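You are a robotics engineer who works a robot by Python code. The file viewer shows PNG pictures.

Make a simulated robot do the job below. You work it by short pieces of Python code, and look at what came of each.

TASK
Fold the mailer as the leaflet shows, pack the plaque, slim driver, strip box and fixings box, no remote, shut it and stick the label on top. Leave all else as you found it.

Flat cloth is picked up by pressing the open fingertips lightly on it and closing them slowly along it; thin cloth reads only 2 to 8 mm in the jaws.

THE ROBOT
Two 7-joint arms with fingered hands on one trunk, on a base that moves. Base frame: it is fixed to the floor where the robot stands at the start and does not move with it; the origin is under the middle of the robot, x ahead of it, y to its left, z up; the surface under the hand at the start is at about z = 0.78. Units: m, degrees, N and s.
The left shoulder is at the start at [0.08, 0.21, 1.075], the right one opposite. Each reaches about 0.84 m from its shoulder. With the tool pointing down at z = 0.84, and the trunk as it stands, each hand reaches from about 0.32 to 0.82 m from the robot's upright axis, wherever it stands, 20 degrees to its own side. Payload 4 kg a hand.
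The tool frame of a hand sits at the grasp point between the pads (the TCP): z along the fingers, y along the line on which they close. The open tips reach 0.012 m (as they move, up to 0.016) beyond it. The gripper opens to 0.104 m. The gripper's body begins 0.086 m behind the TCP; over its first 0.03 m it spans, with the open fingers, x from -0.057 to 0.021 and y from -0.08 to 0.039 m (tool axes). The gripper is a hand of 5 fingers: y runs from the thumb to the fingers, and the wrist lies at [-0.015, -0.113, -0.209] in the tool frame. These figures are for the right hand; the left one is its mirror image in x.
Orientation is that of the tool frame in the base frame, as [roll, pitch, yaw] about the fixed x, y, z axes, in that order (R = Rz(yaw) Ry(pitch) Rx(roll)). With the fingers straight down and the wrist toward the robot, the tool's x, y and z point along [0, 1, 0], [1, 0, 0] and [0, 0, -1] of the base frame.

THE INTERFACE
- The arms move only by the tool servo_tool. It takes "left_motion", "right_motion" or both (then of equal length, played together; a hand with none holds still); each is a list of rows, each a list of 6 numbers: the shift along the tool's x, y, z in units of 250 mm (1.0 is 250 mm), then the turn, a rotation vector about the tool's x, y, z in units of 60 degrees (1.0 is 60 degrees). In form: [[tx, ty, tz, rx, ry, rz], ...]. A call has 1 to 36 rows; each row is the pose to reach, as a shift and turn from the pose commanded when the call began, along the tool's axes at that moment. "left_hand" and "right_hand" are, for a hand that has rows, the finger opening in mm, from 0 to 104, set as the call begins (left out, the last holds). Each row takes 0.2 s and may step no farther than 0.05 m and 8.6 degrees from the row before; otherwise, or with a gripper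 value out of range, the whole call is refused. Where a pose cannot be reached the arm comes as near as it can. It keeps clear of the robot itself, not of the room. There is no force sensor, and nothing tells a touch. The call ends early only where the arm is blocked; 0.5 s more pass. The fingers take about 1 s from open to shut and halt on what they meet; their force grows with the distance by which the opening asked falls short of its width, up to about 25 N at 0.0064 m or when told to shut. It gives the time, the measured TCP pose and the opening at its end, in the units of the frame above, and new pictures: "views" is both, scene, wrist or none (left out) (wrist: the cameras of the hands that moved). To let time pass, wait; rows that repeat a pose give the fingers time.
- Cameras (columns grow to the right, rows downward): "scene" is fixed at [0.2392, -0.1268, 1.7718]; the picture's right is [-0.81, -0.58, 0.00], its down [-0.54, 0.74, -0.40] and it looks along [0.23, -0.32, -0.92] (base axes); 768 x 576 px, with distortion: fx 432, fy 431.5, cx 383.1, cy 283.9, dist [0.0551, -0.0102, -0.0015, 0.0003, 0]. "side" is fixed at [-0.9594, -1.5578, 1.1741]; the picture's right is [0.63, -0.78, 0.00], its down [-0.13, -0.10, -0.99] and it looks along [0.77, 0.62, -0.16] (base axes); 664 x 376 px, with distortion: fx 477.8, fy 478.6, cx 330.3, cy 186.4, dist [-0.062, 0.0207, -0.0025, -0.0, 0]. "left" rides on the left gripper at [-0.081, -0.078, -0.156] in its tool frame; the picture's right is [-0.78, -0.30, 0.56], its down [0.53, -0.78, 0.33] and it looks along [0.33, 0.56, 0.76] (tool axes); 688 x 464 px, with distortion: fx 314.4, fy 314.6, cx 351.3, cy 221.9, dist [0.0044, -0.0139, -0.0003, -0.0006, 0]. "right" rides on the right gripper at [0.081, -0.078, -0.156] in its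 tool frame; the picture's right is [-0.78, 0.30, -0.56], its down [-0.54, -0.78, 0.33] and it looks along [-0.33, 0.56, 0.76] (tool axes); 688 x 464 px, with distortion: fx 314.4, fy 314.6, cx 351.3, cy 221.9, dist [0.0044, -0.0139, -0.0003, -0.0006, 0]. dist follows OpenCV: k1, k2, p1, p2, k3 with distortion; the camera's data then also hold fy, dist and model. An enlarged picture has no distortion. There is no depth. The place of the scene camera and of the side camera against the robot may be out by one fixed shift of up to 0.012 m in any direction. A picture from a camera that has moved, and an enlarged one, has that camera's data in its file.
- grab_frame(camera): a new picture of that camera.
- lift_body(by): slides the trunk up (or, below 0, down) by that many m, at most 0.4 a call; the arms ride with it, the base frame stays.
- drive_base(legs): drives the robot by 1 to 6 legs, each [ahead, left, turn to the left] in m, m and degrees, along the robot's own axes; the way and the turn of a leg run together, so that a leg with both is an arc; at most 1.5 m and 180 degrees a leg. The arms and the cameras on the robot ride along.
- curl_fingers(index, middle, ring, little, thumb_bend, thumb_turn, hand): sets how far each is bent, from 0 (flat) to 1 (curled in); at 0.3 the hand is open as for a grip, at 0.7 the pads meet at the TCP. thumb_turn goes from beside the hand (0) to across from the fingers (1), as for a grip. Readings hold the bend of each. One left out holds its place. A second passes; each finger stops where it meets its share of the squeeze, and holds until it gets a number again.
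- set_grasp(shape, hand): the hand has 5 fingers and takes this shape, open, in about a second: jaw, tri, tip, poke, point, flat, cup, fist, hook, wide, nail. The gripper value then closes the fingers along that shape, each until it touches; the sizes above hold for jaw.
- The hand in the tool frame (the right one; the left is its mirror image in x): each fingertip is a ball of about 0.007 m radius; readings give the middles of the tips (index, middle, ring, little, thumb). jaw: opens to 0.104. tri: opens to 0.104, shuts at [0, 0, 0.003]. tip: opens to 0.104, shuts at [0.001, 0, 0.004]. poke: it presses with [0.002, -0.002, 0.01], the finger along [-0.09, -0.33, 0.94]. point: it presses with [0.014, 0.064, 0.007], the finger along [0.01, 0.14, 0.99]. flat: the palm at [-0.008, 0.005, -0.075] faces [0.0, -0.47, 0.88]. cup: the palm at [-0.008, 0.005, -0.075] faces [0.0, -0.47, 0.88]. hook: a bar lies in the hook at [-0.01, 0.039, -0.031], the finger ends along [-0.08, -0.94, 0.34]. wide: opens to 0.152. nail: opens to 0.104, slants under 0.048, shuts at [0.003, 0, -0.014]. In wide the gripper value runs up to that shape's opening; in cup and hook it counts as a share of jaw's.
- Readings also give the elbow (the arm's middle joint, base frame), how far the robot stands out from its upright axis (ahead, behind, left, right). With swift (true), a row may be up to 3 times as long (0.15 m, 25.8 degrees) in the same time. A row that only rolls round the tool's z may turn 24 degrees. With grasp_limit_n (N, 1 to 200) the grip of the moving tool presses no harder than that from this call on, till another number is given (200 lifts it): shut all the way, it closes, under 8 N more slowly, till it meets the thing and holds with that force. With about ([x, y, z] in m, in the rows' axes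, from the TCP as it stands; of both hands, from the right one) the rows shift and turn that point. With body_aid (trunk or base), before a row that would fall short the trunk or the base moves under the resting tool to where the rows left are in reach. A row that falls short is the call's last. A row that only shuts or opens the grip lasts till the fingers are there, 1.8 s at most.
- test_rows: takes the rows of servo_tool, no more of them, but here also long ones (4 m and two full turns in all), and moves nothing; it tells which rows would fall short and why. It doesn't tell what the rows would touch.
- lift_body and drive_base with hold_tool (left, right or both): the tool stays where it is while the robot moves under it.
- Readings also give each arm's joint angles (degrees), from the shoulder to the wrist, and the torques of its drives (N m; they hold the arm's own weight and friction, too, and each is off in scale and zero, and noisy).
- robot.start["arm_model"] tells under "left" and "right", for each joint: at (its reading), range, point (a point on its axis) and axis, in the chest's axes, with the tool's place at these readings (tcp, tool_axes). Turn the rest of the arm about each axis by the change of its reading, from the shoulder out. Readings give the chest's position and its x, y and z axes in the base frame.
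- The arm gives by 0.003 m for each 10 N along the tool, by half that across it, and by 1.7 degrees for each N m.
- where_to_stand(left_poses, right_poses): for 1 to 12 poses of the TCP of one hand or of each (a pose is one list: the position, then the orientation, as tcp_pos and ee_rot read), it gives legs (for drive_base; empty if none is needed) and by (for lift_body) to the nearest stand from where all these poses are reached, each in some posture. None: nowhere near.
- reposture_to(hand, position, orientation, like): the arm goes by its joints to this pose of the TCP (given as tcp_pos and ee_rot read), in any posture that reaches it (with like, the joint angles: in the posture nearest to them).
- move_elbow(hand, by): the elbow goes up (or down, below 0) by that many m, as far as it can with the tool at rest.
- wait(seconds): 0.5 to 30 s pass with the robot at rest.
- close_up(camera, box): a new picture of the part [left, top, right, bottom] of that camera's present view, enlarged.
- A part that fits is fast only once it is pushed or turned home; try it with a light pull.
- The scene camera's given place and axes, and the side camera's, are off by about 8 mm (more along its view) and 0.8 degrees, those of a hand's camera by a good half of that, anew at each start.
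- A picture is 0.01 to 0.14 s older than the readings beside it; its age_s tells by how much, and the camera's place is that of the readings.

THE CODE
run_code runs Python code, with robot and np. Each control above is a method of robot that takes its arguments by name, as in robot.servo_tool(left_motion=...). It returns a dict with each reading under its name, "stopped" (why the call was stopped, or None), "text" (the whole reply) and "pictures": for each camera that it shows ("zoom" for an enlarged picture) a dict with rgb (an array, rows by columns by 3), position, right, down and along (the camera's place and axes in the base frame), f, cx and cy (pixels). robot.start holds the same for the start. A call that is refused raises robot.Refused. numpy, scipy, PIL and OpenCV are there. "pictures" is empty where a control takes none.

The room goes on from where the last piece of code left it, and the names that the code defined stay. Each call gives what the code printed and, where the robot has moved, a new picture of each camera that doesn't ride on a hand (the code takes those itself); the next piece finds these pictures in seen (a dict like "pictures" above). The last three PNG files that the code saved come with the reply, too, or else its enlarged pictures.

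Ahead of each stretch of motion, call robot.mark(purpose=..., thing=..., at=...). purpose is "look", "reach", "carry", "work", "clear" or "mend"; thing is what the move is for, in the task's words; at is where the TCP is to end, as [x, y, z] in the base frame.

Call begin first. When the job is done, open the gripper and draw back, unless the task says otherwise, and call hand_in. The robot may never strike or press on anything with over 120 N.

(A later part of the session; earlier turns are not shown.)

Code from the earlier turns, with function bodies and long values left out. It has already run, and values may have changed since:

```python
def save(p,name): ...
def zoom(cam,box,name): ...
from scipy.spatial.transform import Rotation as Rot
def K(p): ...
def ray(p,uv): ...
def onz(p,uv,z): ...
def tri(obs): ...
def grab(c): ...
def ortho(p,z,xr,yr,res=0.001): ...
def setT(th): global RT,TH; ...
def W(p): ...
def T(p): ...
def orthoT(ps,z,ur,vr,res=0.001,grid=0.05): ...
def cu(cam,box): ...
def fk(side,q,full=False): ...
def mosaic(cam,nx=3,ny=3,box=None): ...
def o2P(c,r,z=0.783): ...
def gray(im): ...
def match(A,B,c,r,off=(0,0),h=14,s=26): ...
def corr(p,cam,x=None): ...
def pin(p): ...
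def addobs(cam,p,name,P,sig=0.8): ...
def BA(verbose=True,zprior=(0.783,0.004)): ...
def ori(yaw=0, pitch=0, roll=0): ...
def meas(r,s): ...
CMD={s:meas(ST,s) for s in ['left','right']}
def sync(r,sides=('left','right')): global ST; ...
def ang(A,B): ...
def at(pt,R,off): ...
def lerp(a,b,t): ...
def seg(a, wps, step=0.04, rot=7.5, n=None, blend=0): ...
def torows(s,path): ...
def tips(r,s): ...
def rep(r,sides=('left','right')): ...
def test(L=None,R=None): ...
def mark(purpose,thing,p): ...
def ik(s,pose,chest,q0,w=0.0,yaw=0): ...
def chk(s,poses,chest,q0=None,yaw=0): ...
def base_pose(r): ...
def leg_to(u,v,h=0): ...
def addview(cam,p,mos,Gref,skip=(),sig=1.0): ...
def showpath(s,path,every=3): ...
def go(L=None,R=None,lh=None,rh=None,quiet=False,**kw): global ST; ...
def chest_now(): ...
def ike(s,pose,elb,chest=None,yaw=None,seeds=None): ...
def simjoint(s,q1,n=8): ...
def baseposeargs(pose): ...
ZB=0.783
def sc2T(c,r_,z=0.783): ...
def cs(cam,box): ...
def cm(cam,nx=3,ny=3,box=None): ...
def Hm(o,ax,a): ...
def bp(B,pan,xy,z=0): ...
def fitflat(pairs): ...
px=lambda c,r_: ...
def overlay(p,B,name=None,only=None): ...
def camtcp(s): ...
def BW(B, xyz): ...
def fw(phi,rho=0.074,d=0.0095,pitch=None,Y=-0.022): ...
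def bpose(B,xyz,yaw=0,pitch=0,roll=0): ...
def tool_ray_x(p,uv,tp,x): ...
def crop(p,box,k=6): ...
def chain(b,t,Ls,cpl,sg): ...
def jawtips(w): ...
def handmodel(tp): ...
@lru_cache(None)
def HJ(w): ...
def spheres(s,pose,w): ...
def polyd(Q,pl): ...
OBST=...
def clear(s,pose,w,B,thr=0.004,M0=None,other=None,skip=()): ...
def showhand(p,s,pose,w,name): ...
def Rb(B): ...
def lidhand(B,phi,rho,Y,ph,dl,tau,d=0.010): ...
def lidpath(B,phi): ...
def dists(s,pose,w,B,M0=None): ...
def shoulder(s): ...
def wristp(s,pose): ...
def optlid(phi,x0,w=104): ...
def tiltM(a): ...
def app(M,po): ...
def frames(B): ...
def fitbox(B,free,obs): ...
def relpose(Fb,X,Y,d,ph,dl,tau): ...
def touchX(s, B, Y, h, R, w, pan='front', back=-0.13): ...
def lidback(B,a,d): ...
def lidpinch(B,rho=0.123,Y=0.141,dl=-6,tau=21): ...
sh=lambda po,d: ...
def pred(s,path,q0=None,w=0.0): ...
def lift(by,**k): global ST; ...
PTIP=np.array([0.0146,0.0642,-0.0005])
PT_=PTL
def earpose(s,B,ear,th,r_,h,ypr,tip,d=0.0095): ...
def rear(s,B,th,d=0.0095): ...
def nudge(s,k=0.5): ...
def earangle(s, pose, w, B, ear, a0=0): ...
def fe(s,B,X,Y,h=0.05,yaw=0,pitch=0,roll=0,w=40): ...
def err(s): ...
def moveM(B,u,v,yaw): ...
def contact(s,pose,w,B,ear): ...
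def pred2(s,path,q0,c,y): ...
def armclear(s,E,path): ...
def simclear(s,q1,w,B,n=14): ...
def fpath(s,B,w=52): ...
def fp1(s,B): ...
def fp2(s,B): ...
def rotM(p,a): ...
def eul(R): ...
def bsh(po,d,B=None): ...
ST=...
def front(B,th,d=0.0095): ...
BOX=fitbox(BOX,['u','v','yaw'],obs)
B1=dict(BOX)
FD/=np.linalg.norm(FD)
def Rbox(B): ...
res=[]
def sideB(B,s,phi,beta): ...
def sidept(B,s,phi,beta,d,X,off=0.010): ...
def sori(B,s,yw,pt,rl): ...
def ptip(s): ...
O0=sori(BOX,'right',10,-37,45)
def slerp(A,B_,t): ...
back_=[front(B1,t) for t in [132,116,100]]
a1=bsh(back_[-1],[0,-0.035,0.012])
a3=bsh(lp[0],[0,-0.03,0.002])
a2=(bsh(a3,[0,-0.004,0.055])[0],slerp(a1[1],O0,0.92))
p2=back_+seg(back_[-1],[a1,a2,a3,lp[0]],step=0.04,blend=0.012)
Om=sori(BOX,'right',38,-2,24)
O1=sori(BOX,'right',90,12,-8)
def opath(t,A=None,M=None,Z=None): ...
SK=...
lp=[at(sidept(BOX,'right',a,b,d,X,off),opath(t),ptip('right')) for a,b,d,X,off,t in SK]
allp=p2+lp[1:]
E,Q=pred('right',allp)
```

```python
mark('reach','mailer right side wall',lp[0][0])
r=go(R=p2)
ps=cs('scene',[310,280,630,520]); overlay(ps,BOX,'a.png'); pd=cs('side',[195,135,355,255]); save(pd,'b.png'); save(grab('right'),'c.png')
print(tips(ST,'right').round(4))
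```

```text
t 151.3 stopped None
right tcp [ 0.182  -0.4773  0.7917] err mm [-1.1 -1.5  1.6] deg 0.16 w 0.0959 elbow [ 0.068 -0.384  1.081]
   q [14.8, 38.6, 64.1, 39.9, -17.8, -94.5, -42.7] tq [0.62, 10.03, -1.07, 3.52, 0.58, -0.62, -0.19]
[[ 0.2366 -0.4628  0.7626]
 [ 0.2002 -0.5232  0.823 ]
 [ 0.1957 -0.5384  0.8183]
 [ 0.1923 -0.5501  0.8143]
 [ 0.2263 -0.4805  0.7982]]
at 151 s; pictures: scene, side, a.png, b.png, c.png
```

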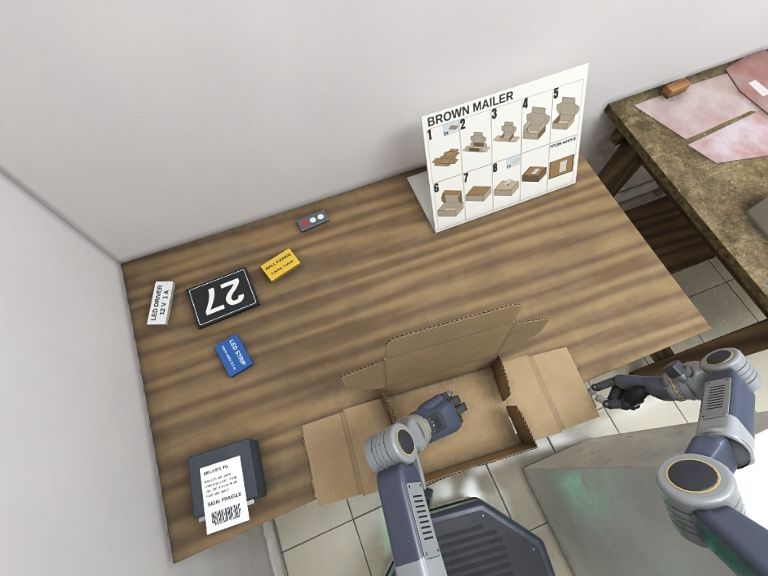

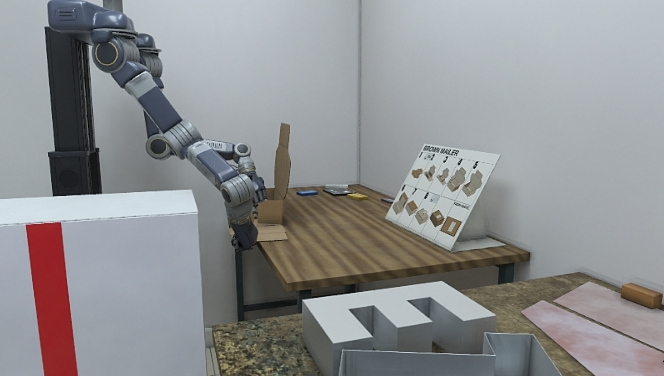

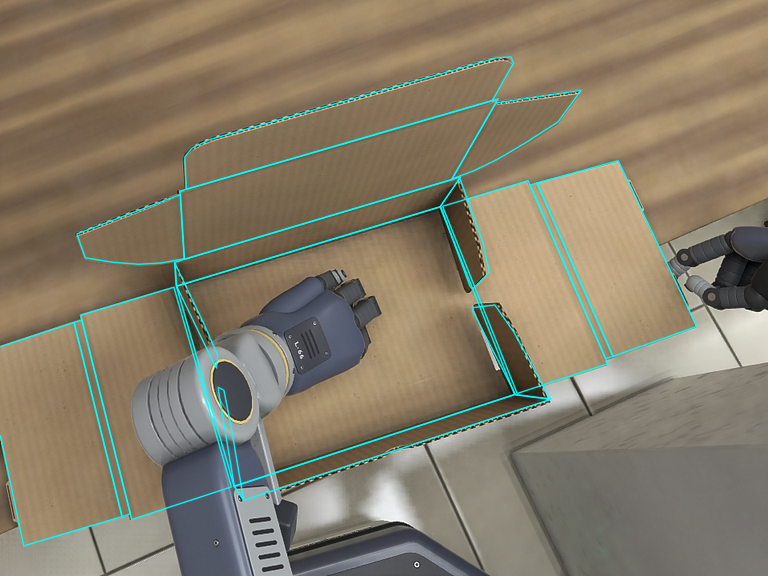

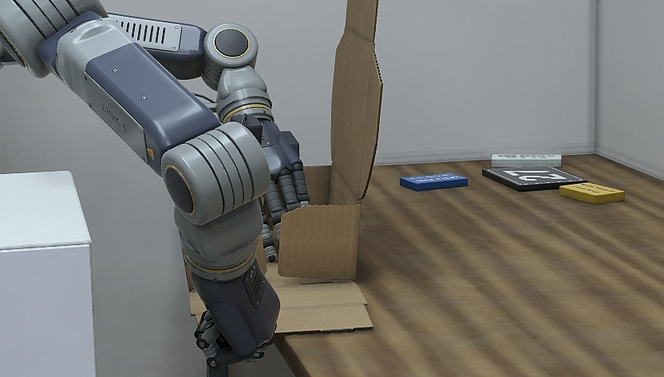

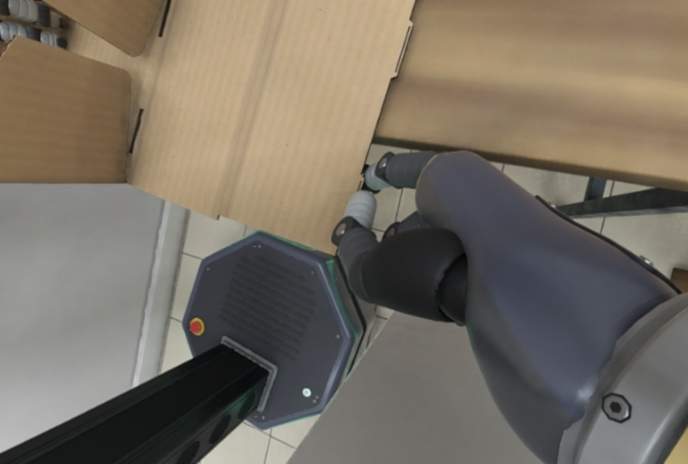

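```python
mark('work','mailer right side wall',lp[-1][0])
r=go(R=lp[1:])
b=sideB(BOX,'right',90.5,60)
ps=cs('scene',[310,280,630,520]); overlay(ps,b,'a.png'); pd=cs('side',[195,135,355,255]); overlay(pd,b,'b.png'); save(grab('right'),'c.png')
print(tips(ST,'right').round(4))
```

```text
t 155.1 stopped None
right tcp [ 0.2911 -0.3066  0.9066] err mm [-2.4 -0.6  2.7] deg 0.46 w 0.0 elbow [ 0.025 -0.275  1.058]
   q [-24.7, 30.3, 56.4, 74.4, 23.2, -108.6, -113.7] tq [0.76, 8.88, -1.98, 3.98, 0.79, -0.3, -0.14]
[[ 0.2829 -0.2426  0.9188]
 [ 0.2906 -0.3262  0.9618]
 [ 0.3049 -0.3309  0.9687]
 [ 0.3161 -0.3342  0.9739]
 [ 0.2724 -0.2794  0.9371]]
at 155 s; pictures: scene, side, a.png, b.png, c.png
```

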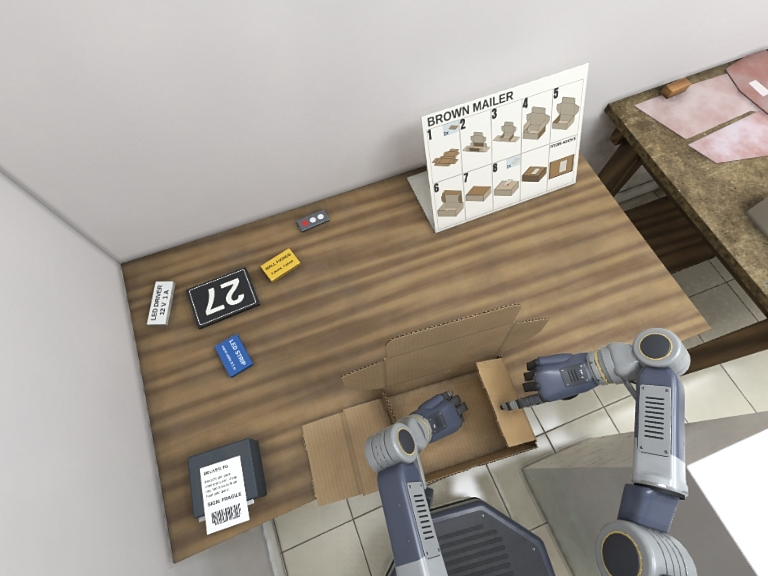

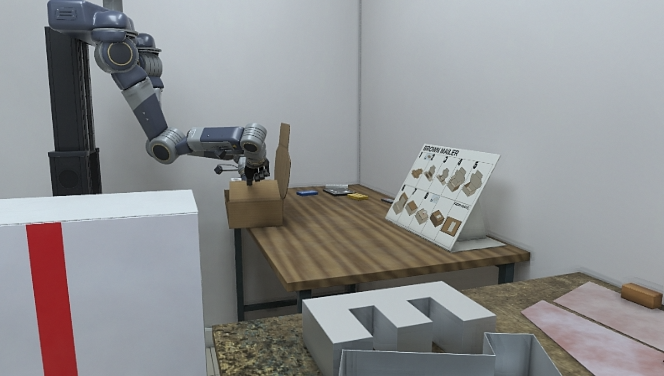

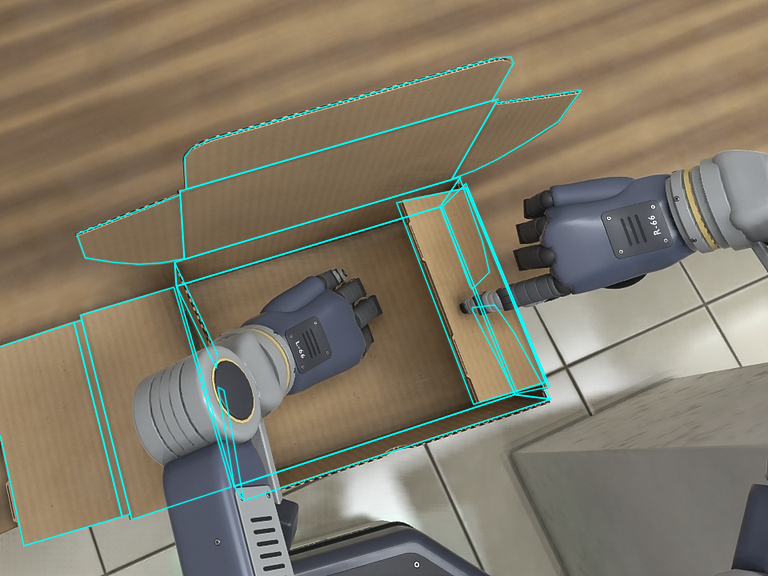

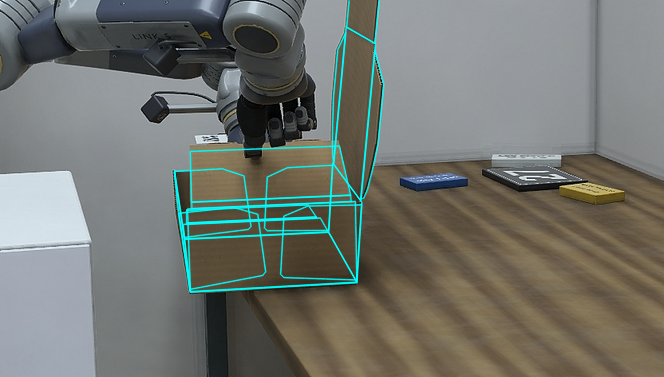

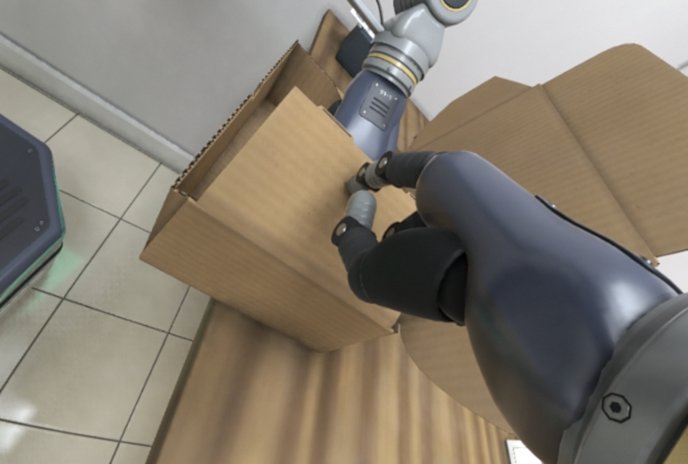

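```python
def jp(B,s,Y,h,w,pt,rl,X=-0.012,yw=90):
    g=-1 if s=='right' else 1
    return at(BW(B,[X,g*Y,h]),sori(B,s,yw,pt,rl),[-g*0.006,w/2000+0.0072,0.0035])
JA=[(0.081,0.122,84,12,-8,66),(0.080,0.111,60,12,-8,75),(0.079,0.098,60,12,-7,90),(0.078,0.084,60,11,-6,106),(0.0775,0.069,60,9,-5,122),(0.0775,0.054,60,7,-4,134),(0.078,0.041,60,5,-4,143)]
ja=[jp(BOX,'right',Y,h,w,pt,rl) for Y,h,w,pt,rl,be in JA]
for k,po in zip(JA,ja): print(k,po[0].round(3),clear('right',po,k[2],sideB(BOX,'right',90,k[5]),0.012,other=('left',CMD['left'],90)),'| L',clear('left',CMD['left'],90,sideB(BOX,'right',90,k[5]),0.015,skip=('base',)).replace('table','t'))
E,Q=pred('right',ja); print(Q.round(0)[[0,-1]])
```

```text
(0.081, 0.122, 84, 12, -8, 66) [ 0.286 -0.29   0.899] indexM/iR:11 indexT/iR:-5 middleM/iR:10 middleT/iR:-3 ringT/iR:2 | L indexM/t:13 indexT/t:-3 middleT/t:0 ringT/t:6 thumbT/t:-3
(0.08, 0.111, 60, 12, -8, 75) [ 0.287 -0.277  0.89 ] thumbT/oR:11 thumbT/sR:11 indexM/iR:8 indexT/iR:-7 middleM/iR:8 middleT/iR:-5 ringT/iR:1 | L indexM/t:13 indexT/t:-3 middleT/t:0 ringT/t:6 thumbT/t:-3
(0.079, 0.098, 60, 12, -7, 90) [ 0.287 -0.276  0.877] thumbT/oR:8 thumbT/sR:11 indexM/iR:11 indexT/iR:-6 middleM/iR:11 middleT/iR:-4 ringT/iR:1 | L indexM/t:13 indexT/t:-3 middleT/t:0 ringT/t:6 thumbT/t:-3
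(0.078, 0.084, 60, 11, -6, 106) [ 0.288 -0.275  0.864] thumbT/oR:8 indexM/iR:12 indexT/iR:-5 middleT/iR:-4 ringT/iR:1 | L indexM/t:13 indexT/t:-3 middleT/t:0 ringT/t:6 thumbT/t:-3
(0.0775, 0.069, 60, 9, -5, 122) [ 0.288 -0.274  0.85 ] thumbT/oR:8 indexT/iR:-3 middleT/iR:-2 ringT/iR:2 | L indexM/t:13 indexT/t:-3 middleT/t:0 ringT/t:6 thumbT/t:-3
(0.0775, 0.054, 60, 7, -4, 134) [ 0.288 -0.274  0.836] thumbT/oR:8 indexT/iR:-3 middleT/iR:-2 ringT/iR:1 littleT/iR:12 | L indexM/t:13 indexT/t:-3 middleT/t:0 ringT/t:6 thumbT/t:-3
(0.078, 0.041, 60, 5, -4, 143) [ 0.288 -0.275  0.825] thumbT/oR:9 indexT/iR:-1 middleT/iR:-1 ringT/iR:2 littleT/iR:11 | L indexM/t:13 indexT/t:-3 middleT/t:0 ringT/t:6 thumbT/t:-3
[[ -28.   28.   57.   75.   25. -106. -113.    0.]
 [ -29.   28.   54.   63.   18.  -93. -114.    0.]]
at 155 s; pictures: none, as the robot has not moved
```

```python
JA=[(0.081,0.124,84),(0.079,0.114,55),(0.078,0.101,55),(0.078,0.086,55),(0.078,0.070,55),(0.078,0.054,55),(0.078,0.041,55)]
PR=[(13,-8),(14,-8),(14,-7),(12,-6),(10,-5),(7,-4),(5,-4)]
ja=[jp(BOX,'right',Y,h,w,pt,rl) for (Y,h,w),(pt,rl) in zip(JA,PR)]
mark('work','mailer right inner panel',ja[-1][0])
ST=robot.set_grasp(shape='jaw',hand='right')
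print(tips(ST,'right').round(4))
r=go(R=ja,rh=55)
b=sideB(BOX,'right',87,145)
ps=cs('scene',[310,280,630,520]); overlay(ps,b,'a.png'); pd=cs('side',[195,135,355,255]); save(pd,'b.png'); save(grab('left'),'c.png')
print(tips(ST,'right').round(4))
```

```text
[[ 0.2896 -0.2495  0.9154]
 [ 0.3072 -0.2578  0.9143]
 [ 0.3227 -0.2572  0.9198]
 [ 0.3359 -0.2689  0.9367]
 [ 0.2842 -0.3614  0.8923]]
t 158.1 stopped None
right tcp [ 0.2845 -0.271   0.8274] err mm [-3.4  1.5  2.5] deg 0.46 w 0.0566 elbow [ 0.005 -0.262  1.052]
   q [-30.8, 26.9, 54.7, 64.7, 19.0, -93.9, -112.6] tq [0.81, 7.4, -0.82, 4.64, 0.56, -0.01, -0.12]
[[ 0.2833 -0.2338  0.8259]
 [ 0.2994 -0.2373  0.8267]
 [ 0.3149 -0.2381  0.8319]
 [ 0.3286 -0.2398  0.8458]
 [ 0.2811 -0.3063  0.8208]]
at 158 s; pictures: scene, side, a.png, b.png, c.png
```

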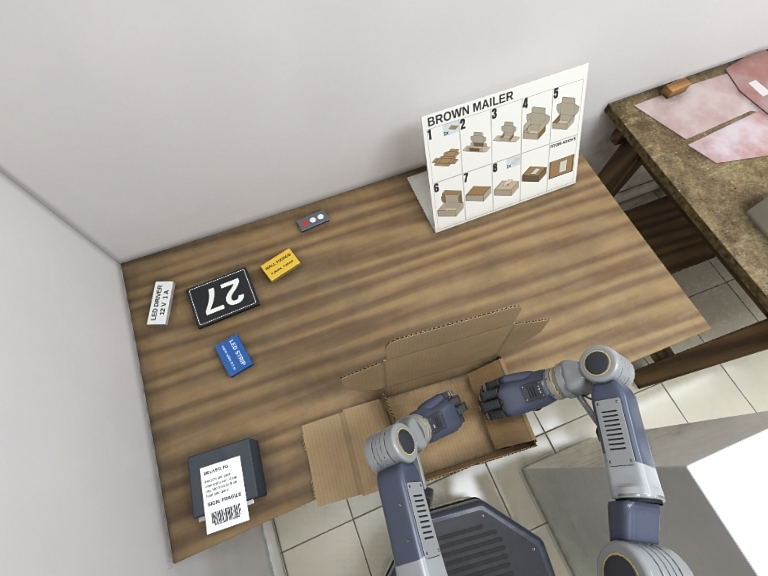

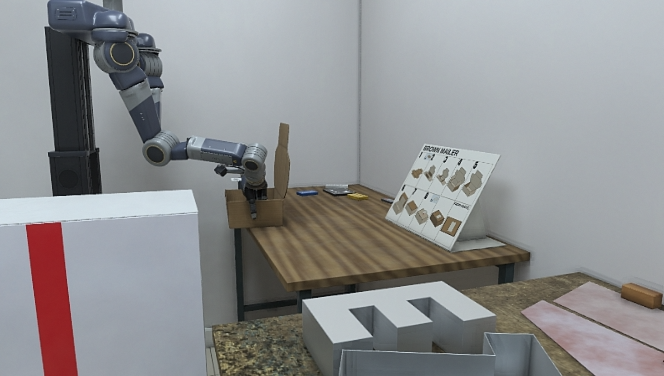

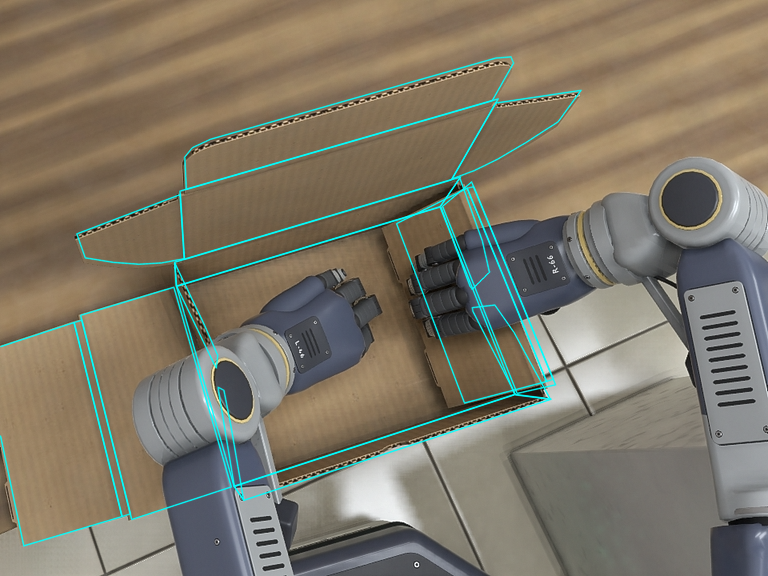

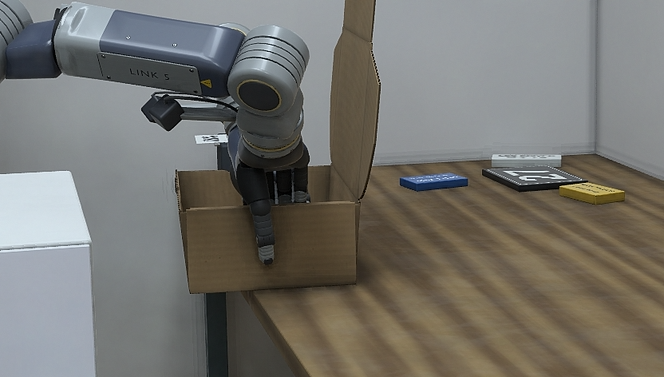

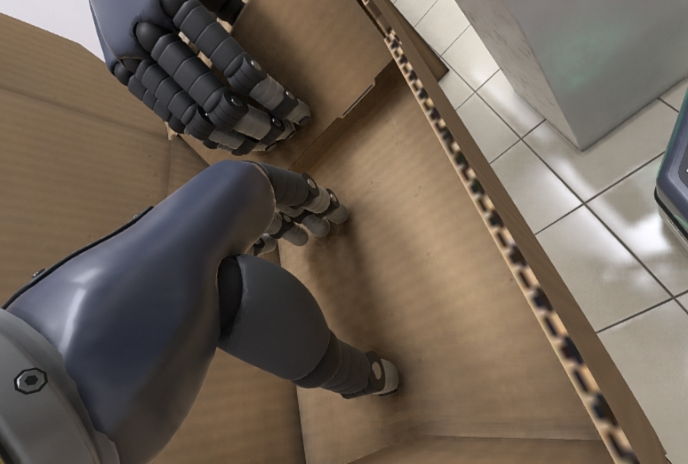

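```python
def jt(B,s,Y,h,pt,rl,X=-0.004,yw=90):
    g=-1 if s=='right' else 1
    return (BW(B,[X,g*Y,h]),sori(B,s,yw,pt,rl))
print(Rbox(BOX).T@(CMD['right'][0]-[BOX['u'],BOX['v'],ZB]))
r=go(R=[jt(BOX,'right',0.1235,0.037,2,-3)],rh=33,quiet=True)
r=go(R=[jt(BOX,'right',0.1295,0.035,0,-2)]*3,rh=0)
b=sideB(BOX,'right',90,180)
ps=cs('scene',[310,280,630,520]); overlay(ps,b,'a.png'); pd=cs('side',[195,135,355,255]); save(pd,'b.png'); zoom('left',[150,0,450,202],'c.png')
print(((tips(ST,'right')-[BOX['u'],BOX['v'],ZB])@Rbox(BOX)).round(4))
```

```text
[-0.00625876 -0.11290874  0.04187083]
t 160.1 stopped None
right tcp [ 0.2861 -0.2877  0.8177] err mm [-2.5  1.5 -0.3] deg 0.49 w 0.0314 elbow [ 0.015 -0.266  1.058]
   q [-28.1, 28.6, 51.9, 62.4, 13.2, -93.4, -111.4] tq [1.98, 9.06, -0.87, 5.51, 0.38, 0.14, -0.14]
[[-0.0123 -0.1041  0.0303]
 [ 0.0048 -0.1038  0.0306]
 [ 0.0205 -0.1006  0.0358]
 [ 0.0363 -0.1065  0.0481]
 [-0.0081 -0.1425  0.0328]]
at 160 s; pictures: scene, side, a.png, b.png, c.png
```

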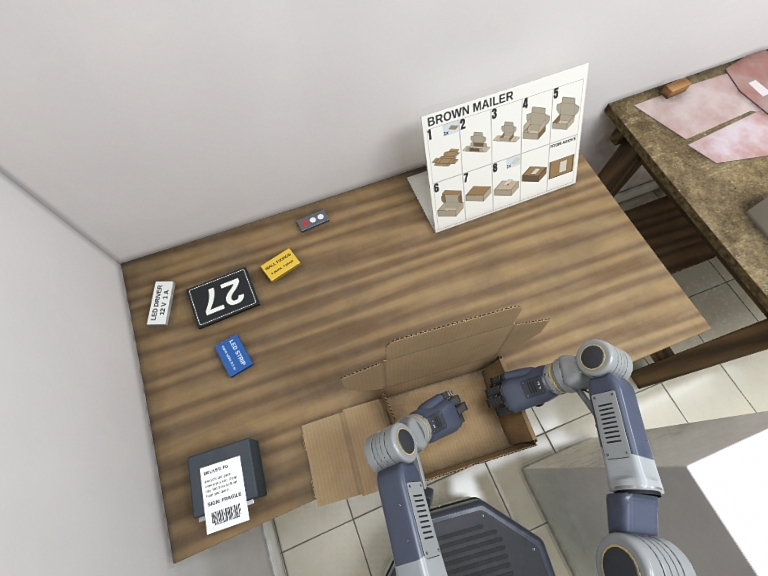

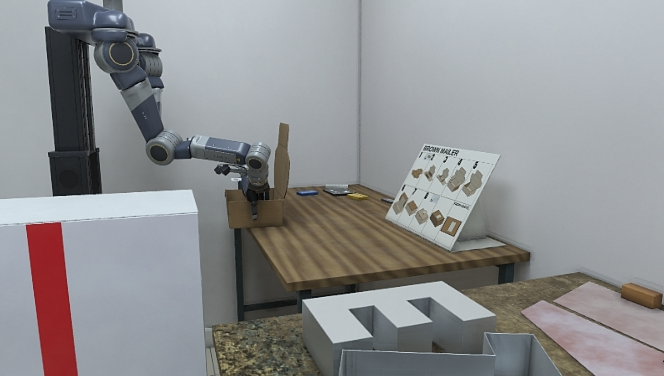

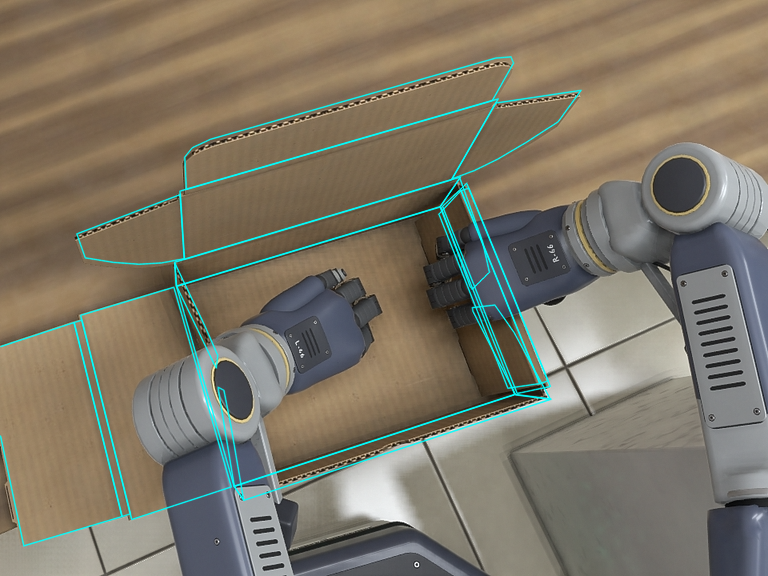

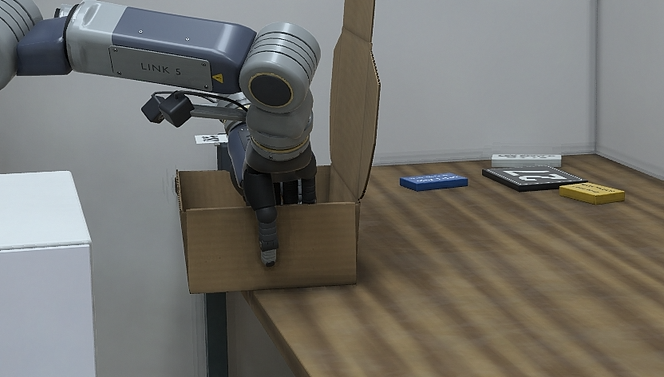

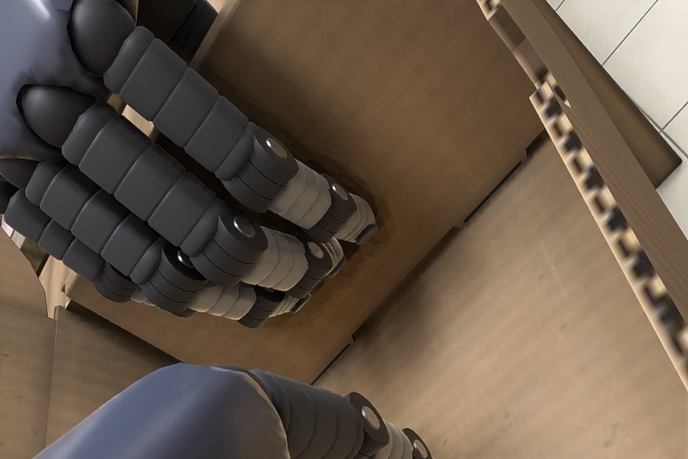

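```python
pl=zoom('left',[300,40,420,121],'a.png'); ps=cs('scene',[470,400,550,460]); save(ps,'b.png'); pr=grab('right'); save(pr,'c.png')
print(ST['text'][:1800])
```

```text
time: 160.1
left_tcp_pos: [0.1996, -0.2738, 0.7935]
left_ee_rot: [179.3, -10.5, -32.9]
left_grip_width: 0.0889
left_shape: jaw
left_bend: [0.36, 0.36, 0.36, 0.37, 0.36, 0.99]
left_fingertips: [[-0.0063, 0.0524, 0.0038], [0.0111, 0.0506, 0.0045], [0.0279, 0.0516, 0.0006], [0.0422, 0.0508, -0.0164], [0.0005, -0.0511, 0.0036]]
left_joint angles: [-36.0, 16.2, 38.9, 67.8, 28.6, -69.8, -96.6]
left_joint torques: [1.0, 3.34, -0.03, 2.55, -0.59, 0.0, -0.07]
left_elbow: [0.0122, 0.0266, 1.0317]
right_tcp_pos: [0.0881, -0.3961, 0.8177]
right_ee_rot: [179.8, 1.6, 142.0]
right_grip_width: 0.0314
right_shape: jaw
right_bend: [0.57, 0.58, 0.54, 0.6, 0.61, 1.0]
right_fingertips: [[0.0059, 0.0241, 0.0043], [-0.0112, 0.0245, 0.0045], [-0.027, 0.0277, -0.0002], [-0.0432, 0.0219, -0.0121], [0.0015, -0.0143, 0.0018]]
right_joint angles: [-28.1, 28.6, 51.9, 62.4, 13.2, -93.4, -111.4]
right_joint torques: [1.98, 9.06, -0.87, 5.51, 0.38, 0.14, -0.14]
right_elbow: [-0.1299, -0.2331, 1.0575]
right joints allow a turn about the tool's z of: [60.0, -90.0]
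trunk travel left (down, up): [-0.698, 0.142]
robot x, y, heading: [-0.1906, -0.0127, -40.4]
stands out: [0.521, 0.27, 0.3, 0.297]
chest position: [-0.189, -0.0126, 1.3223]
chest axes: [[0.7616, -0.6481, -0.0013], [0.6481, 0.7616, 0.0], [0.0009, -0.0009, 1.0]]
at 160 s; pictures: a.png, b.png, c.png
```

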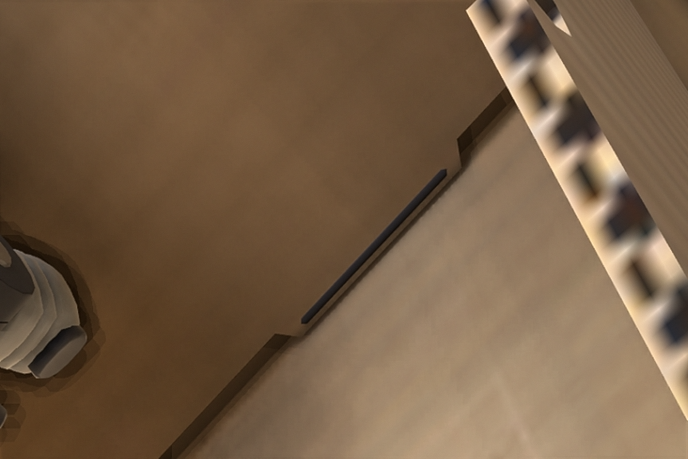

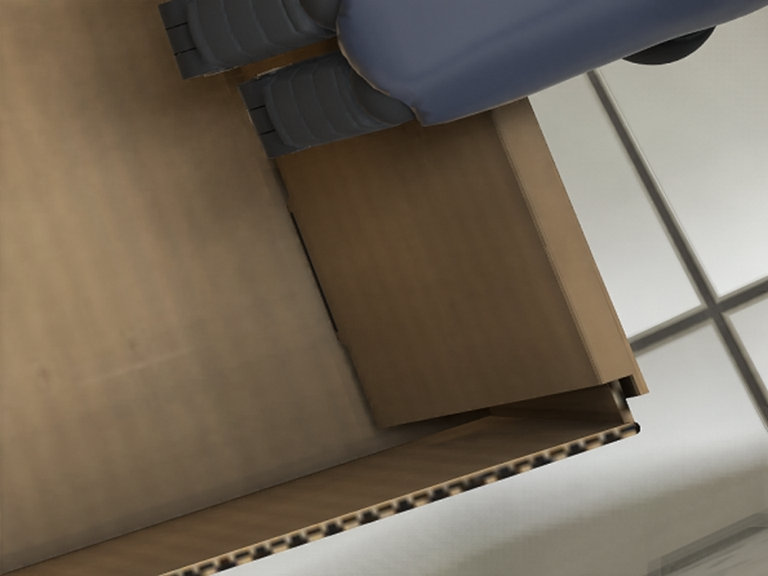

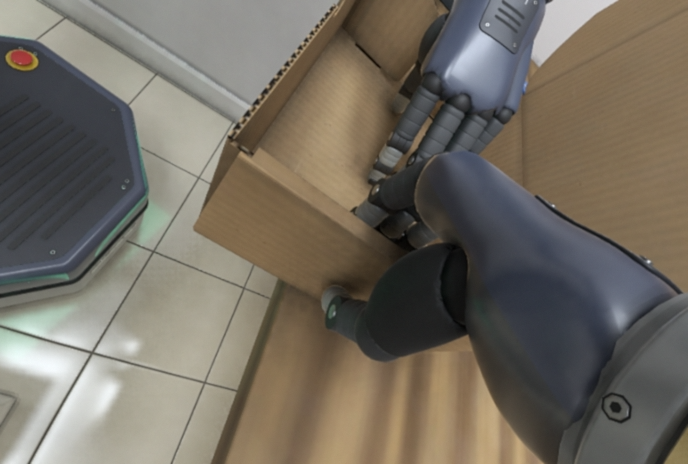

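```python
c0=CMD['right']; th_=c0[0]+c0[1]@np.array([0.0015,-0.0143,0.0018])
Rn=sori(BOX,'right',90,7,-2); c1=at(th_+Rbox(BOX)@[0,-0.003,0.0005],Rn,[0.0015,-0.0143,0.0018])
r=go(R=[lerp(c0,c1,0.5),c1,c1,c1],rh=0,grasp_limit_n=200)
print(r['right_bend'],((tips(ST,'right')-[BOX['u'],BOX['v'],ZB])@Rbox(BOX)).round(4)); rep(ST,('left',))
pl=zoom('left',[300,20,450,121],'a.png'); ps=cs('scene',[440,350,580,455]); save(ps,'b.png')
```

```text
t 161.4 stopped None
right tcp [ 0.2863 -0.2915  0.8194] err mm [-2.   1.  -0.8] deg 0.18 w 0.0222 elbow [ 0.021 -0.277  1.057]
   q [-23.5, 29.6, 53.5, 58.6, 16.8, -95.9, -116.2] tq [2.82, 9.75, -0.73, 6.09, 0.64, -0.02, -0.11]
[0.6, 0.6, 0.6, 0.63, 0.64, 1.0] [[-0.0131 -0.1118  0.0343]
 [ 0.0047 -0.1119  0.0348]
 [ 0.0215 -0.1116  0.0411]
 [ 0.0366 -0.115   0.0519]
 [-0.0075 -0.141   0.0336]]
t 161.4 stopped None
left tcp [ 0.3151 -0.1251  0.7935] err mm [ 4.  -2.5  5.7] deg 0.71 w 0.089 elbow [-0.004  0.029  1.032]
   q [-36.1, 16.2, 38.8, 67.8, 28.5, -69.7, -96.5] tq [1.25, 2.97, 0.27, 2.41, -0.64, -0.01, -0.13]
at 162 s; pictures: scene, side, a.png, b.png
```

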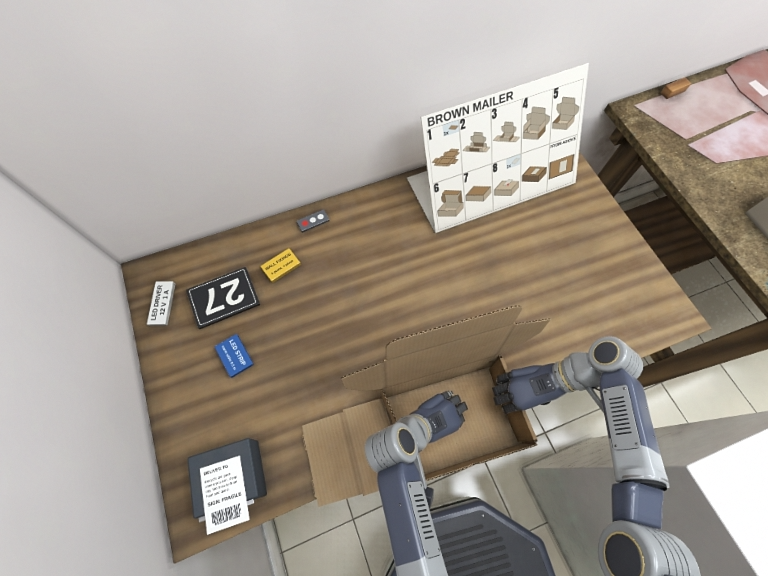

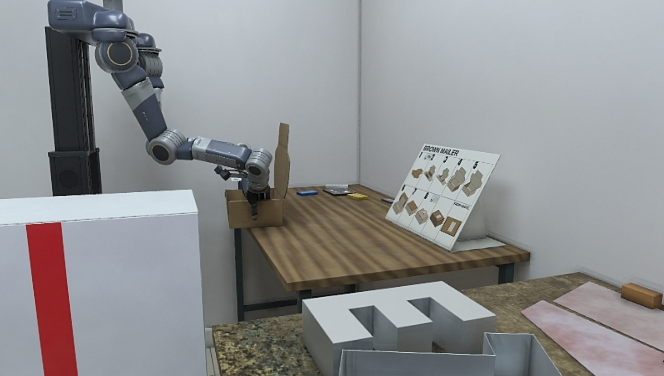

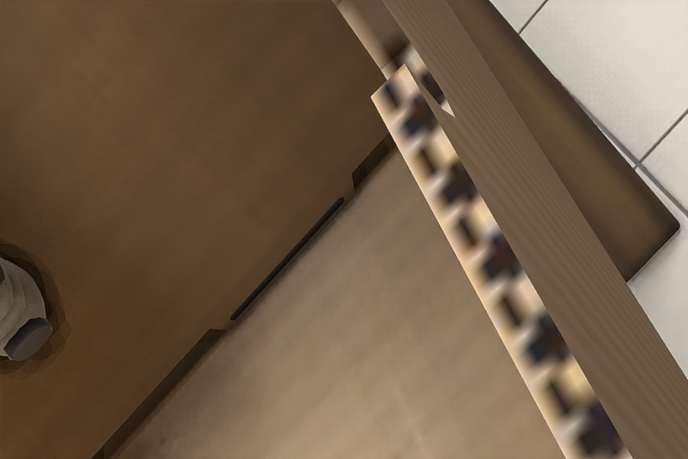

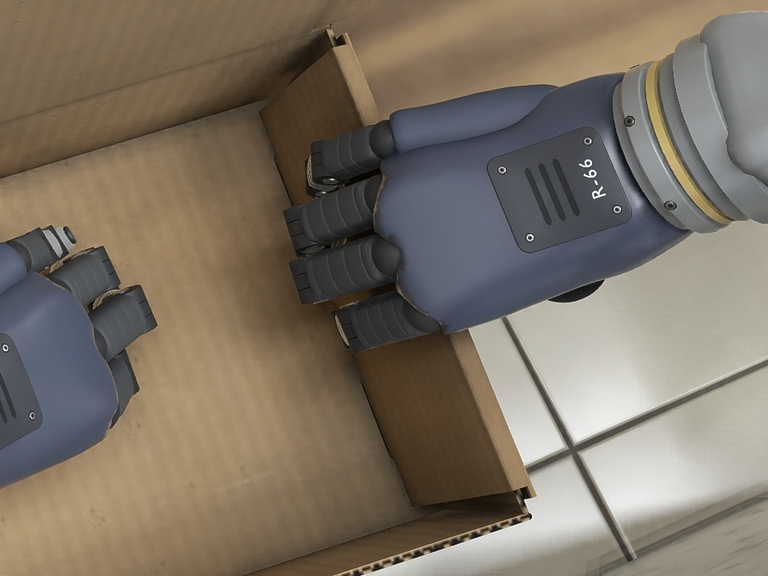

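```python
c0=CMD['right']; off=np.array(ST['right_fingertips'][4]); th_=c0[0]+c0[1]@off
Rn=sori(BOX,'right',90,11,-2); c1=at(th_+Rbox(BOX)@[0,-0.003,-0.001],Rn,off)
r=go(R=[lerp(c0,c1,0.5),c1,c1,c1],rh=0)
print(r['right_bend'],((tips(ST,'right')-[BOX['u'],BOX['v'],ZB])@Rbox(BOX)).round(4)); rep(ST,('left',))
pl=zoom('left',[300,20,450,121],'a.png'); ps=cs('scene',[440,350,580,455]); save(ps,'b.png')
```

```text
t 163.3 stopped None
right tcp [ 0.2867 -0.2943  0.8204] err mm [-1.2  1.4  0.5] deg 0.53 w 0.0098 elbow [ 0.033 -0.285  1.062]
   q [-20.1, 30.7, 54.0, 55.4, 18.1, -97.7, -119.2] tq [2.35, 11.74, -0.99, 5.58, 1.43, -0.24, -0.04]
[0.66, 0.65, 0.65, 0.65, 0.68, 1.0] [[-0.01   -0.1207  0.0359]
 [ 0.0046 -0.1208  0.0359]
 [ 0.022  -0.1203  0.0415]
 [ 0.0373 -0.121   0.0539]
 [-0.0065 -0.1397  0.0366]]
t 163.3 stopped None
left tcp [ 0.3148 -0.1252  0.793 ] err mm [ 3.7 -2.6  5.2] deg 0.83 w 0.089 elbow [-0.004  0.029  1.032]
   q [-36.0, 16.1, 38.9, 67.8, 28.8, -69.8, -96.7] tq [1.17, 3.07, -0.05, 2.15, -0.72, -0.07, -0.06]
at 163 s; pictures: scene, side, a.png, b.png
```

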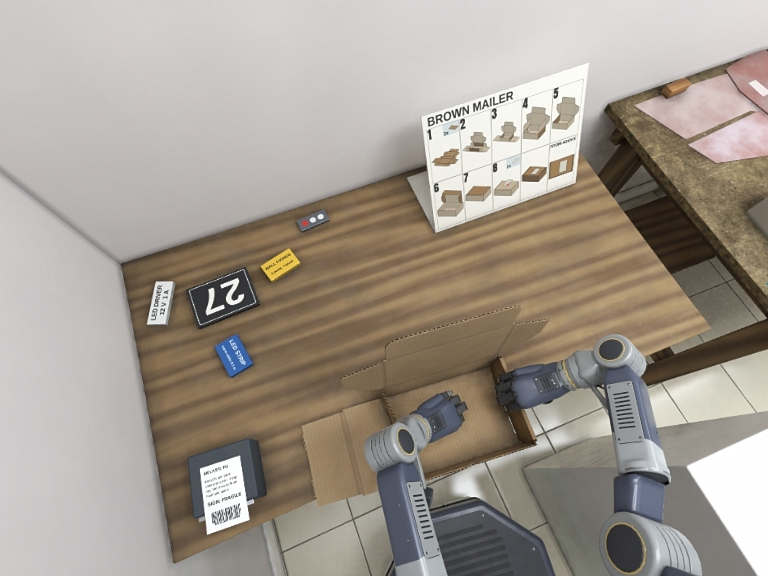

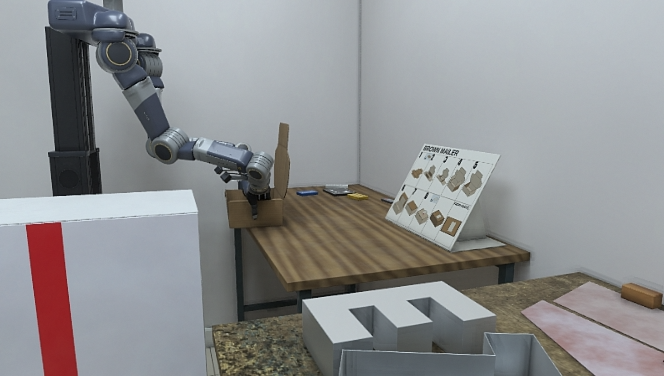

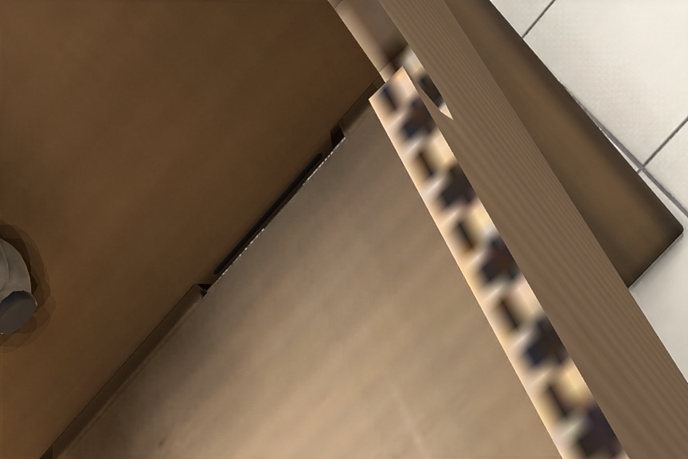

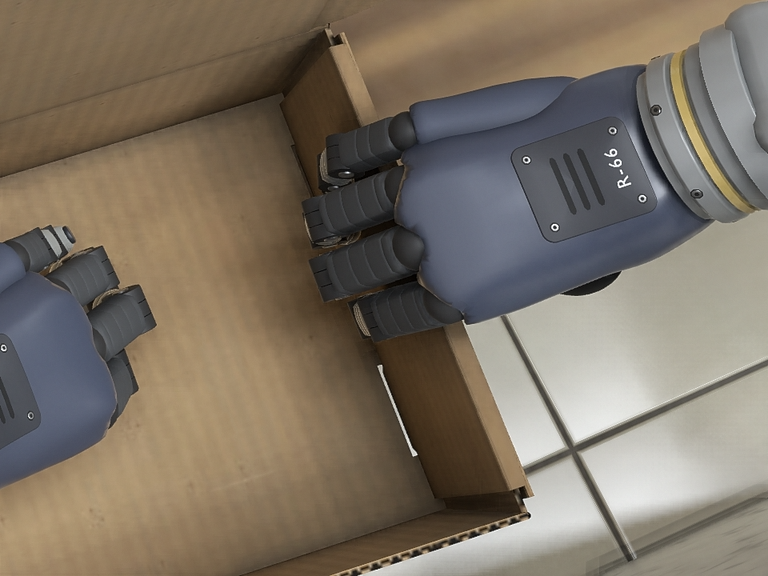

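```python
BOX=sideB(BOX,'right',90,180); BOX.update(eFR=90,eBR=90,front=86,back=86,lid=-1.5)
OBST['label']=((0.283,0.262,0.84),(0.41,0.352,0.858))
B2=dict(BOX); B2.update(u=0.306,v=-0.166,yaw=1.5)
def carry(po,Ba,Bb):
    Ma,Mb=frames(Ba)['base'],frames(Bb)['base']; M=Mb@np.linalg.inv(Ma); return (M[:3,:3]@po[0]+M[:3,3],M[:3,:3]@po[1])
def sidepath(B,s,X0,O0,Om,O1):
    out=[]
    for a,b,d,X,off,t in SK:
        X=np.interp(X,[-0.036,-0.007],[X0,-0.007]) if a<90.1 else X
        out.append(at(sidept(B,s,a,b,d,X,off),opath(t,O0,Om,O1),ptip(s)))
    return out
OL=[sori(B2,'left',*x) for x in [(10,-33,45),(38,2,22),(90,12,-10)]]
lpL=sidepath(B2,'left',-0.056,*OL)
c0=CMD['right']; ctr=np.array([0,0,0.003]); c1=at(c0[0]+c0[1]@ctr+[0,0,-0.001],sori(BOX,'right',90,4,-2),ctr); c2=carry(c1,BOX,B2)
HR=bpose(B2,[0.003,-0.038,0.0],85,0.5,-10); HR=(np.r_[HR[0][:2],0.7878],HR[1])
upL=(CMD['left'][0]+[0,0,0.112],CMD['left'][1]); a3=bsh(lpL[0],[0,0.03,0.002],B2); a2=bsh(a3,[0,0.002,0.06],B2)
m1=lerp(upL,a2,0.45); m1=(np.array([0.255,0.035,0.905]),m1[1])
pL=seg(CMD['left'],[upL,m1,a2],step=0.04,blend=0.025)
for i,po in enumerate(pL): print(i,po[0].round(3),clear('left',po,90,B2 if i>3 else BOX,0.015,other=('right',c2,10)))
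pL2=seg(a2,[a3,lpL[0]],step=0.04,blend=0.012)
for po in pL2: print('w',clear('left',po,PT_,B2,0.02))
for k,po in zip(SK,lpL): print(k[:2],po[0].round(3),clear('left',po,PT_,sideB(B2,'left',k[0],k[1]),0.012,other=('right',HR,90)))
allp=pL+pL2+lpL[1:]
E,Q=pred('left',allp); print(np.c_[Q.round(0),E.round(2)][::2]); print(armclear('left',E,allp))
print(clear('right',HR,90,B2,0.025))
```

```text
0 [ 0.311 -0.123  0.827] 
1 [ 0.311 -0.123  0.866] 
2 [ 0.307 -0.111  0.898] 
3 [ 0.299 -0.089  0.901] 
4 [ 0.291 -0.066  0.902] 
5 [ 0.283 -0.044  0.902] 
6 [ 0.275 -0.021  0.903] 
7 [0.267 0.002 0.904] 
8 [0.259 0.024 0.904] 
9 [0.251 0.044 0.901] 
10 [0.242 0.062 0.895] 
11 [0.234 0.08  0.888] 
12 [0.226 0.098 0.881] 
13 [0.217 0.117 0.875] 
14 [0.209 0.135 0.868] 
15 [0.2   0.153 0.861] 
16 [0.192 0.171 0.855] 
17 [0.184 0.189 0.848] 
w indexT/iL:17 palm/label:17
w indexT/iL:17 indexP/table:12 indexM/table:11 indexT/table:14
w indexP/iL:12 indexM/iL:1 indexT/iL:2 thumbT/iL:6 indexP/table:9 indexM/table:9 indexT/table:13
(0, 0) [0.184 0.157 0.786] indexM/iL:1 indexT/iL:2 thumbT/iL:6 indexP/table:9 indexM/table:9
(3, 6) [0.184 0.156 0.803] indexP/iL:11 indexM/iL:0 indexT/iL:1 thumbT/iL:6
(9, 14) [0.187 0.153 0.829] indexP/iL:11 indexM/iL:-1 indexT/iL:1 thumbT/iL:5
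(17, 18) [0.195 0.148 0.853] indexP/iL:12 indexM/iL:-1 indexT/iL:0 thumbT/iL:6
(25, 20) [0.203 0.139 0.872] indexM/iL:-2 indexT/iL:-1 thumbT/iL:7
(33, 22) [0.214 0.127 0.888] indexM/iL:-1 indexT/iL:-1 thumbT/iL:8
(41, 23) [0.223 0.115 0.901] indexM/iL:1 indexT/iL:0 thumbT/iL:11
(49, 24) [0.234 0.101 0.911] indexM/iL:2 indexT/iL:0
(57, 25) [0.244 0.085 0.919] indexM/iL:4 indexT/iL:0
(65, 27) [0.254 0.066 0.925] indexM/iL:7 indexT/iL:0
(72, 28) [0.263 0.05  0.927] indexM/iL:8 indexT/iL:0
(79, 29) [0.27  0.033 0.928] indexM/iL:10 indexT/iL:0
(85, 30) [0.278 0.018 0.926] indexM/iL:12 indexT/iL:0
(90, 32) [0.286 0.004 0.922] indexT/iL:0
(90.5, 42) [ 0.293 -0.006  0.916] indexT/iL:0
(90.5, 51) [ 0.299 -0.013  0.91 ] indexT/iL:0
(90.5, 60) [ 0.305 -0.02   0.904] indexT/iL:0
[[ -37.     16.     38.     75.     28.    -76.    -92.      0.     -0.01    0.03    1.03]
 [ -36.     17.     39.     87.     26.    -88.    -83.      0.     -0.      0.03    1.03]
 [ -33.     15.     43.     91.     27.    -94.    -74.      0.     -0.01    0.03    1.03]
 [ -30.     13.     48.     93.     28.    -99.    -66.      0.     -0.01    0.04    1.03]
 [ -24.     13.     53.     93.     28.   -105.    -60.      0.     -0.01    0.04    1.03]
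 [ -19.     13.     57.     91.     26.   -108.    -55.      0.     -0.      0.04    1.03]
 [ -12.     14.     60.     87.     22.   -110.    -50.      0.      0.01    0.05    1.03]
 [  -4.     17.     63.     82.     16.   -112.    -47.      0.      0.03    0.05    1.03]
 [   7.     20.     63.     76.      8.   -113.    -44.      0.      0.05    0.07    1.04]
 [  14.     22.     63.     67.      3.   -107.    -44.      0.      0.06    0.08    1.04]
 [   7.     17.     65.     65.      8.   -100.    -41.      0.      0.04    0.07    1.03]
 [   1.     15.     65.     76.     15.   -107.    -42.      0.      0.02    0.06    1.03]
 [  -6.     12.     65.     87.     24.   -110.    -45.      0.      0.      0.06    1.03]
 [ -12.     10.     63.     94.     31.   -109.    -49.      0.     -0.01    0.06    1.02]
 [ -18.      7.     60.     98.     39.   -104.    -53.      0.     -0.03    0.06    1.02]
 [ -21.      8.     57.     99.     41.   -102.    -62.      0.     -0.03    0.06    1.02]
 [ -23.      9.     53.     97.     41.   -100.    -72.      0.     -0.02    0.05    1.02]
 [ -24.     12.     50.     92.     41.    -98.    -85.      0.     -0.01    0.05    1.03]
 [ -23.     14.     47.     88.     40.    -99.   -101.      0.     -0.      0.04    1.03]]
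{'crate': np.float64(0.437), 'wallL': np.float64(0.05), 'holder': np.float64(0.115), 'table': np.float64(0.153)}
indexM/base:10 indexT/base:-6 middleM/base:12 middleT/base:-3 ringM/base:20 ringT/base:3 littleT/base:22 thumbM/base:14 thumbT/base:-6 cuff/sR:25 thumbP/iR:25 thumbM/iR:21 thumbT/iR:22 indexM/table:13 indexT/table:-3 middleM/table:15 middleT/table:0 ringM/table:23 ringT/table:6 littleT/table:25 thumbM/table:17 thumbT/table:-3
at 163 s; pictures: none, as the robot has not moved
```

```python
pR=[lerp(c0,c1,0.5),c1,c1]+[lerp(c1,c2,t) for t in [0.12,0.32,0.56,0.8,0.94,1.0]]
test(pL+pL2+lpL[1:],None)
mark('carry','mailer (turn for the left side wall)',c2[0])
r=go(pL,pR)
ps=cs('scene',[280,280,600,520]); overlay(ps,B2,'a.png'); save(ps,'b.png')
```

```text
every row is in reach
left fingertips at the last pose, as now bent (base frame): [[0.217, -0.222, 0.911], [0.232, -0.229, 0.914], [0.246, -0.237, 0.92], [0.258, -0.238, 0.938], [0.274, -0.138, 0.892]]
t 167.9 stopped None
left tcp [0.1834 0.1898 0.8448] err mm [-0.3  1.2 -3.2] deg 0.36 w 0.0903 elbow [0.061 0.077 1.04 ]
   q [12.9, 21.9, 63.4, 72.4, 3.5, -112.1, -42.6] tq [0.24, 6.96, -1.23, 4.81, 0.46, -0.59, -0.11]
right tcp [ 0.3042 -0.3013  0.8199] err mm [-1.4  0.5  1. ] deg 0.69 w 0.0086 elbow [ 0.053 -0.286  1.069]
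   q [-17.9, 35.6, 49.4, 50.7, 9.7, -96.7, -120.9] tq [1.18, 10.16, -1.32, 4.61, 0.89, -0.51, -0.15]
at 168 s; pictures: scene, side, a.png, b.png
```

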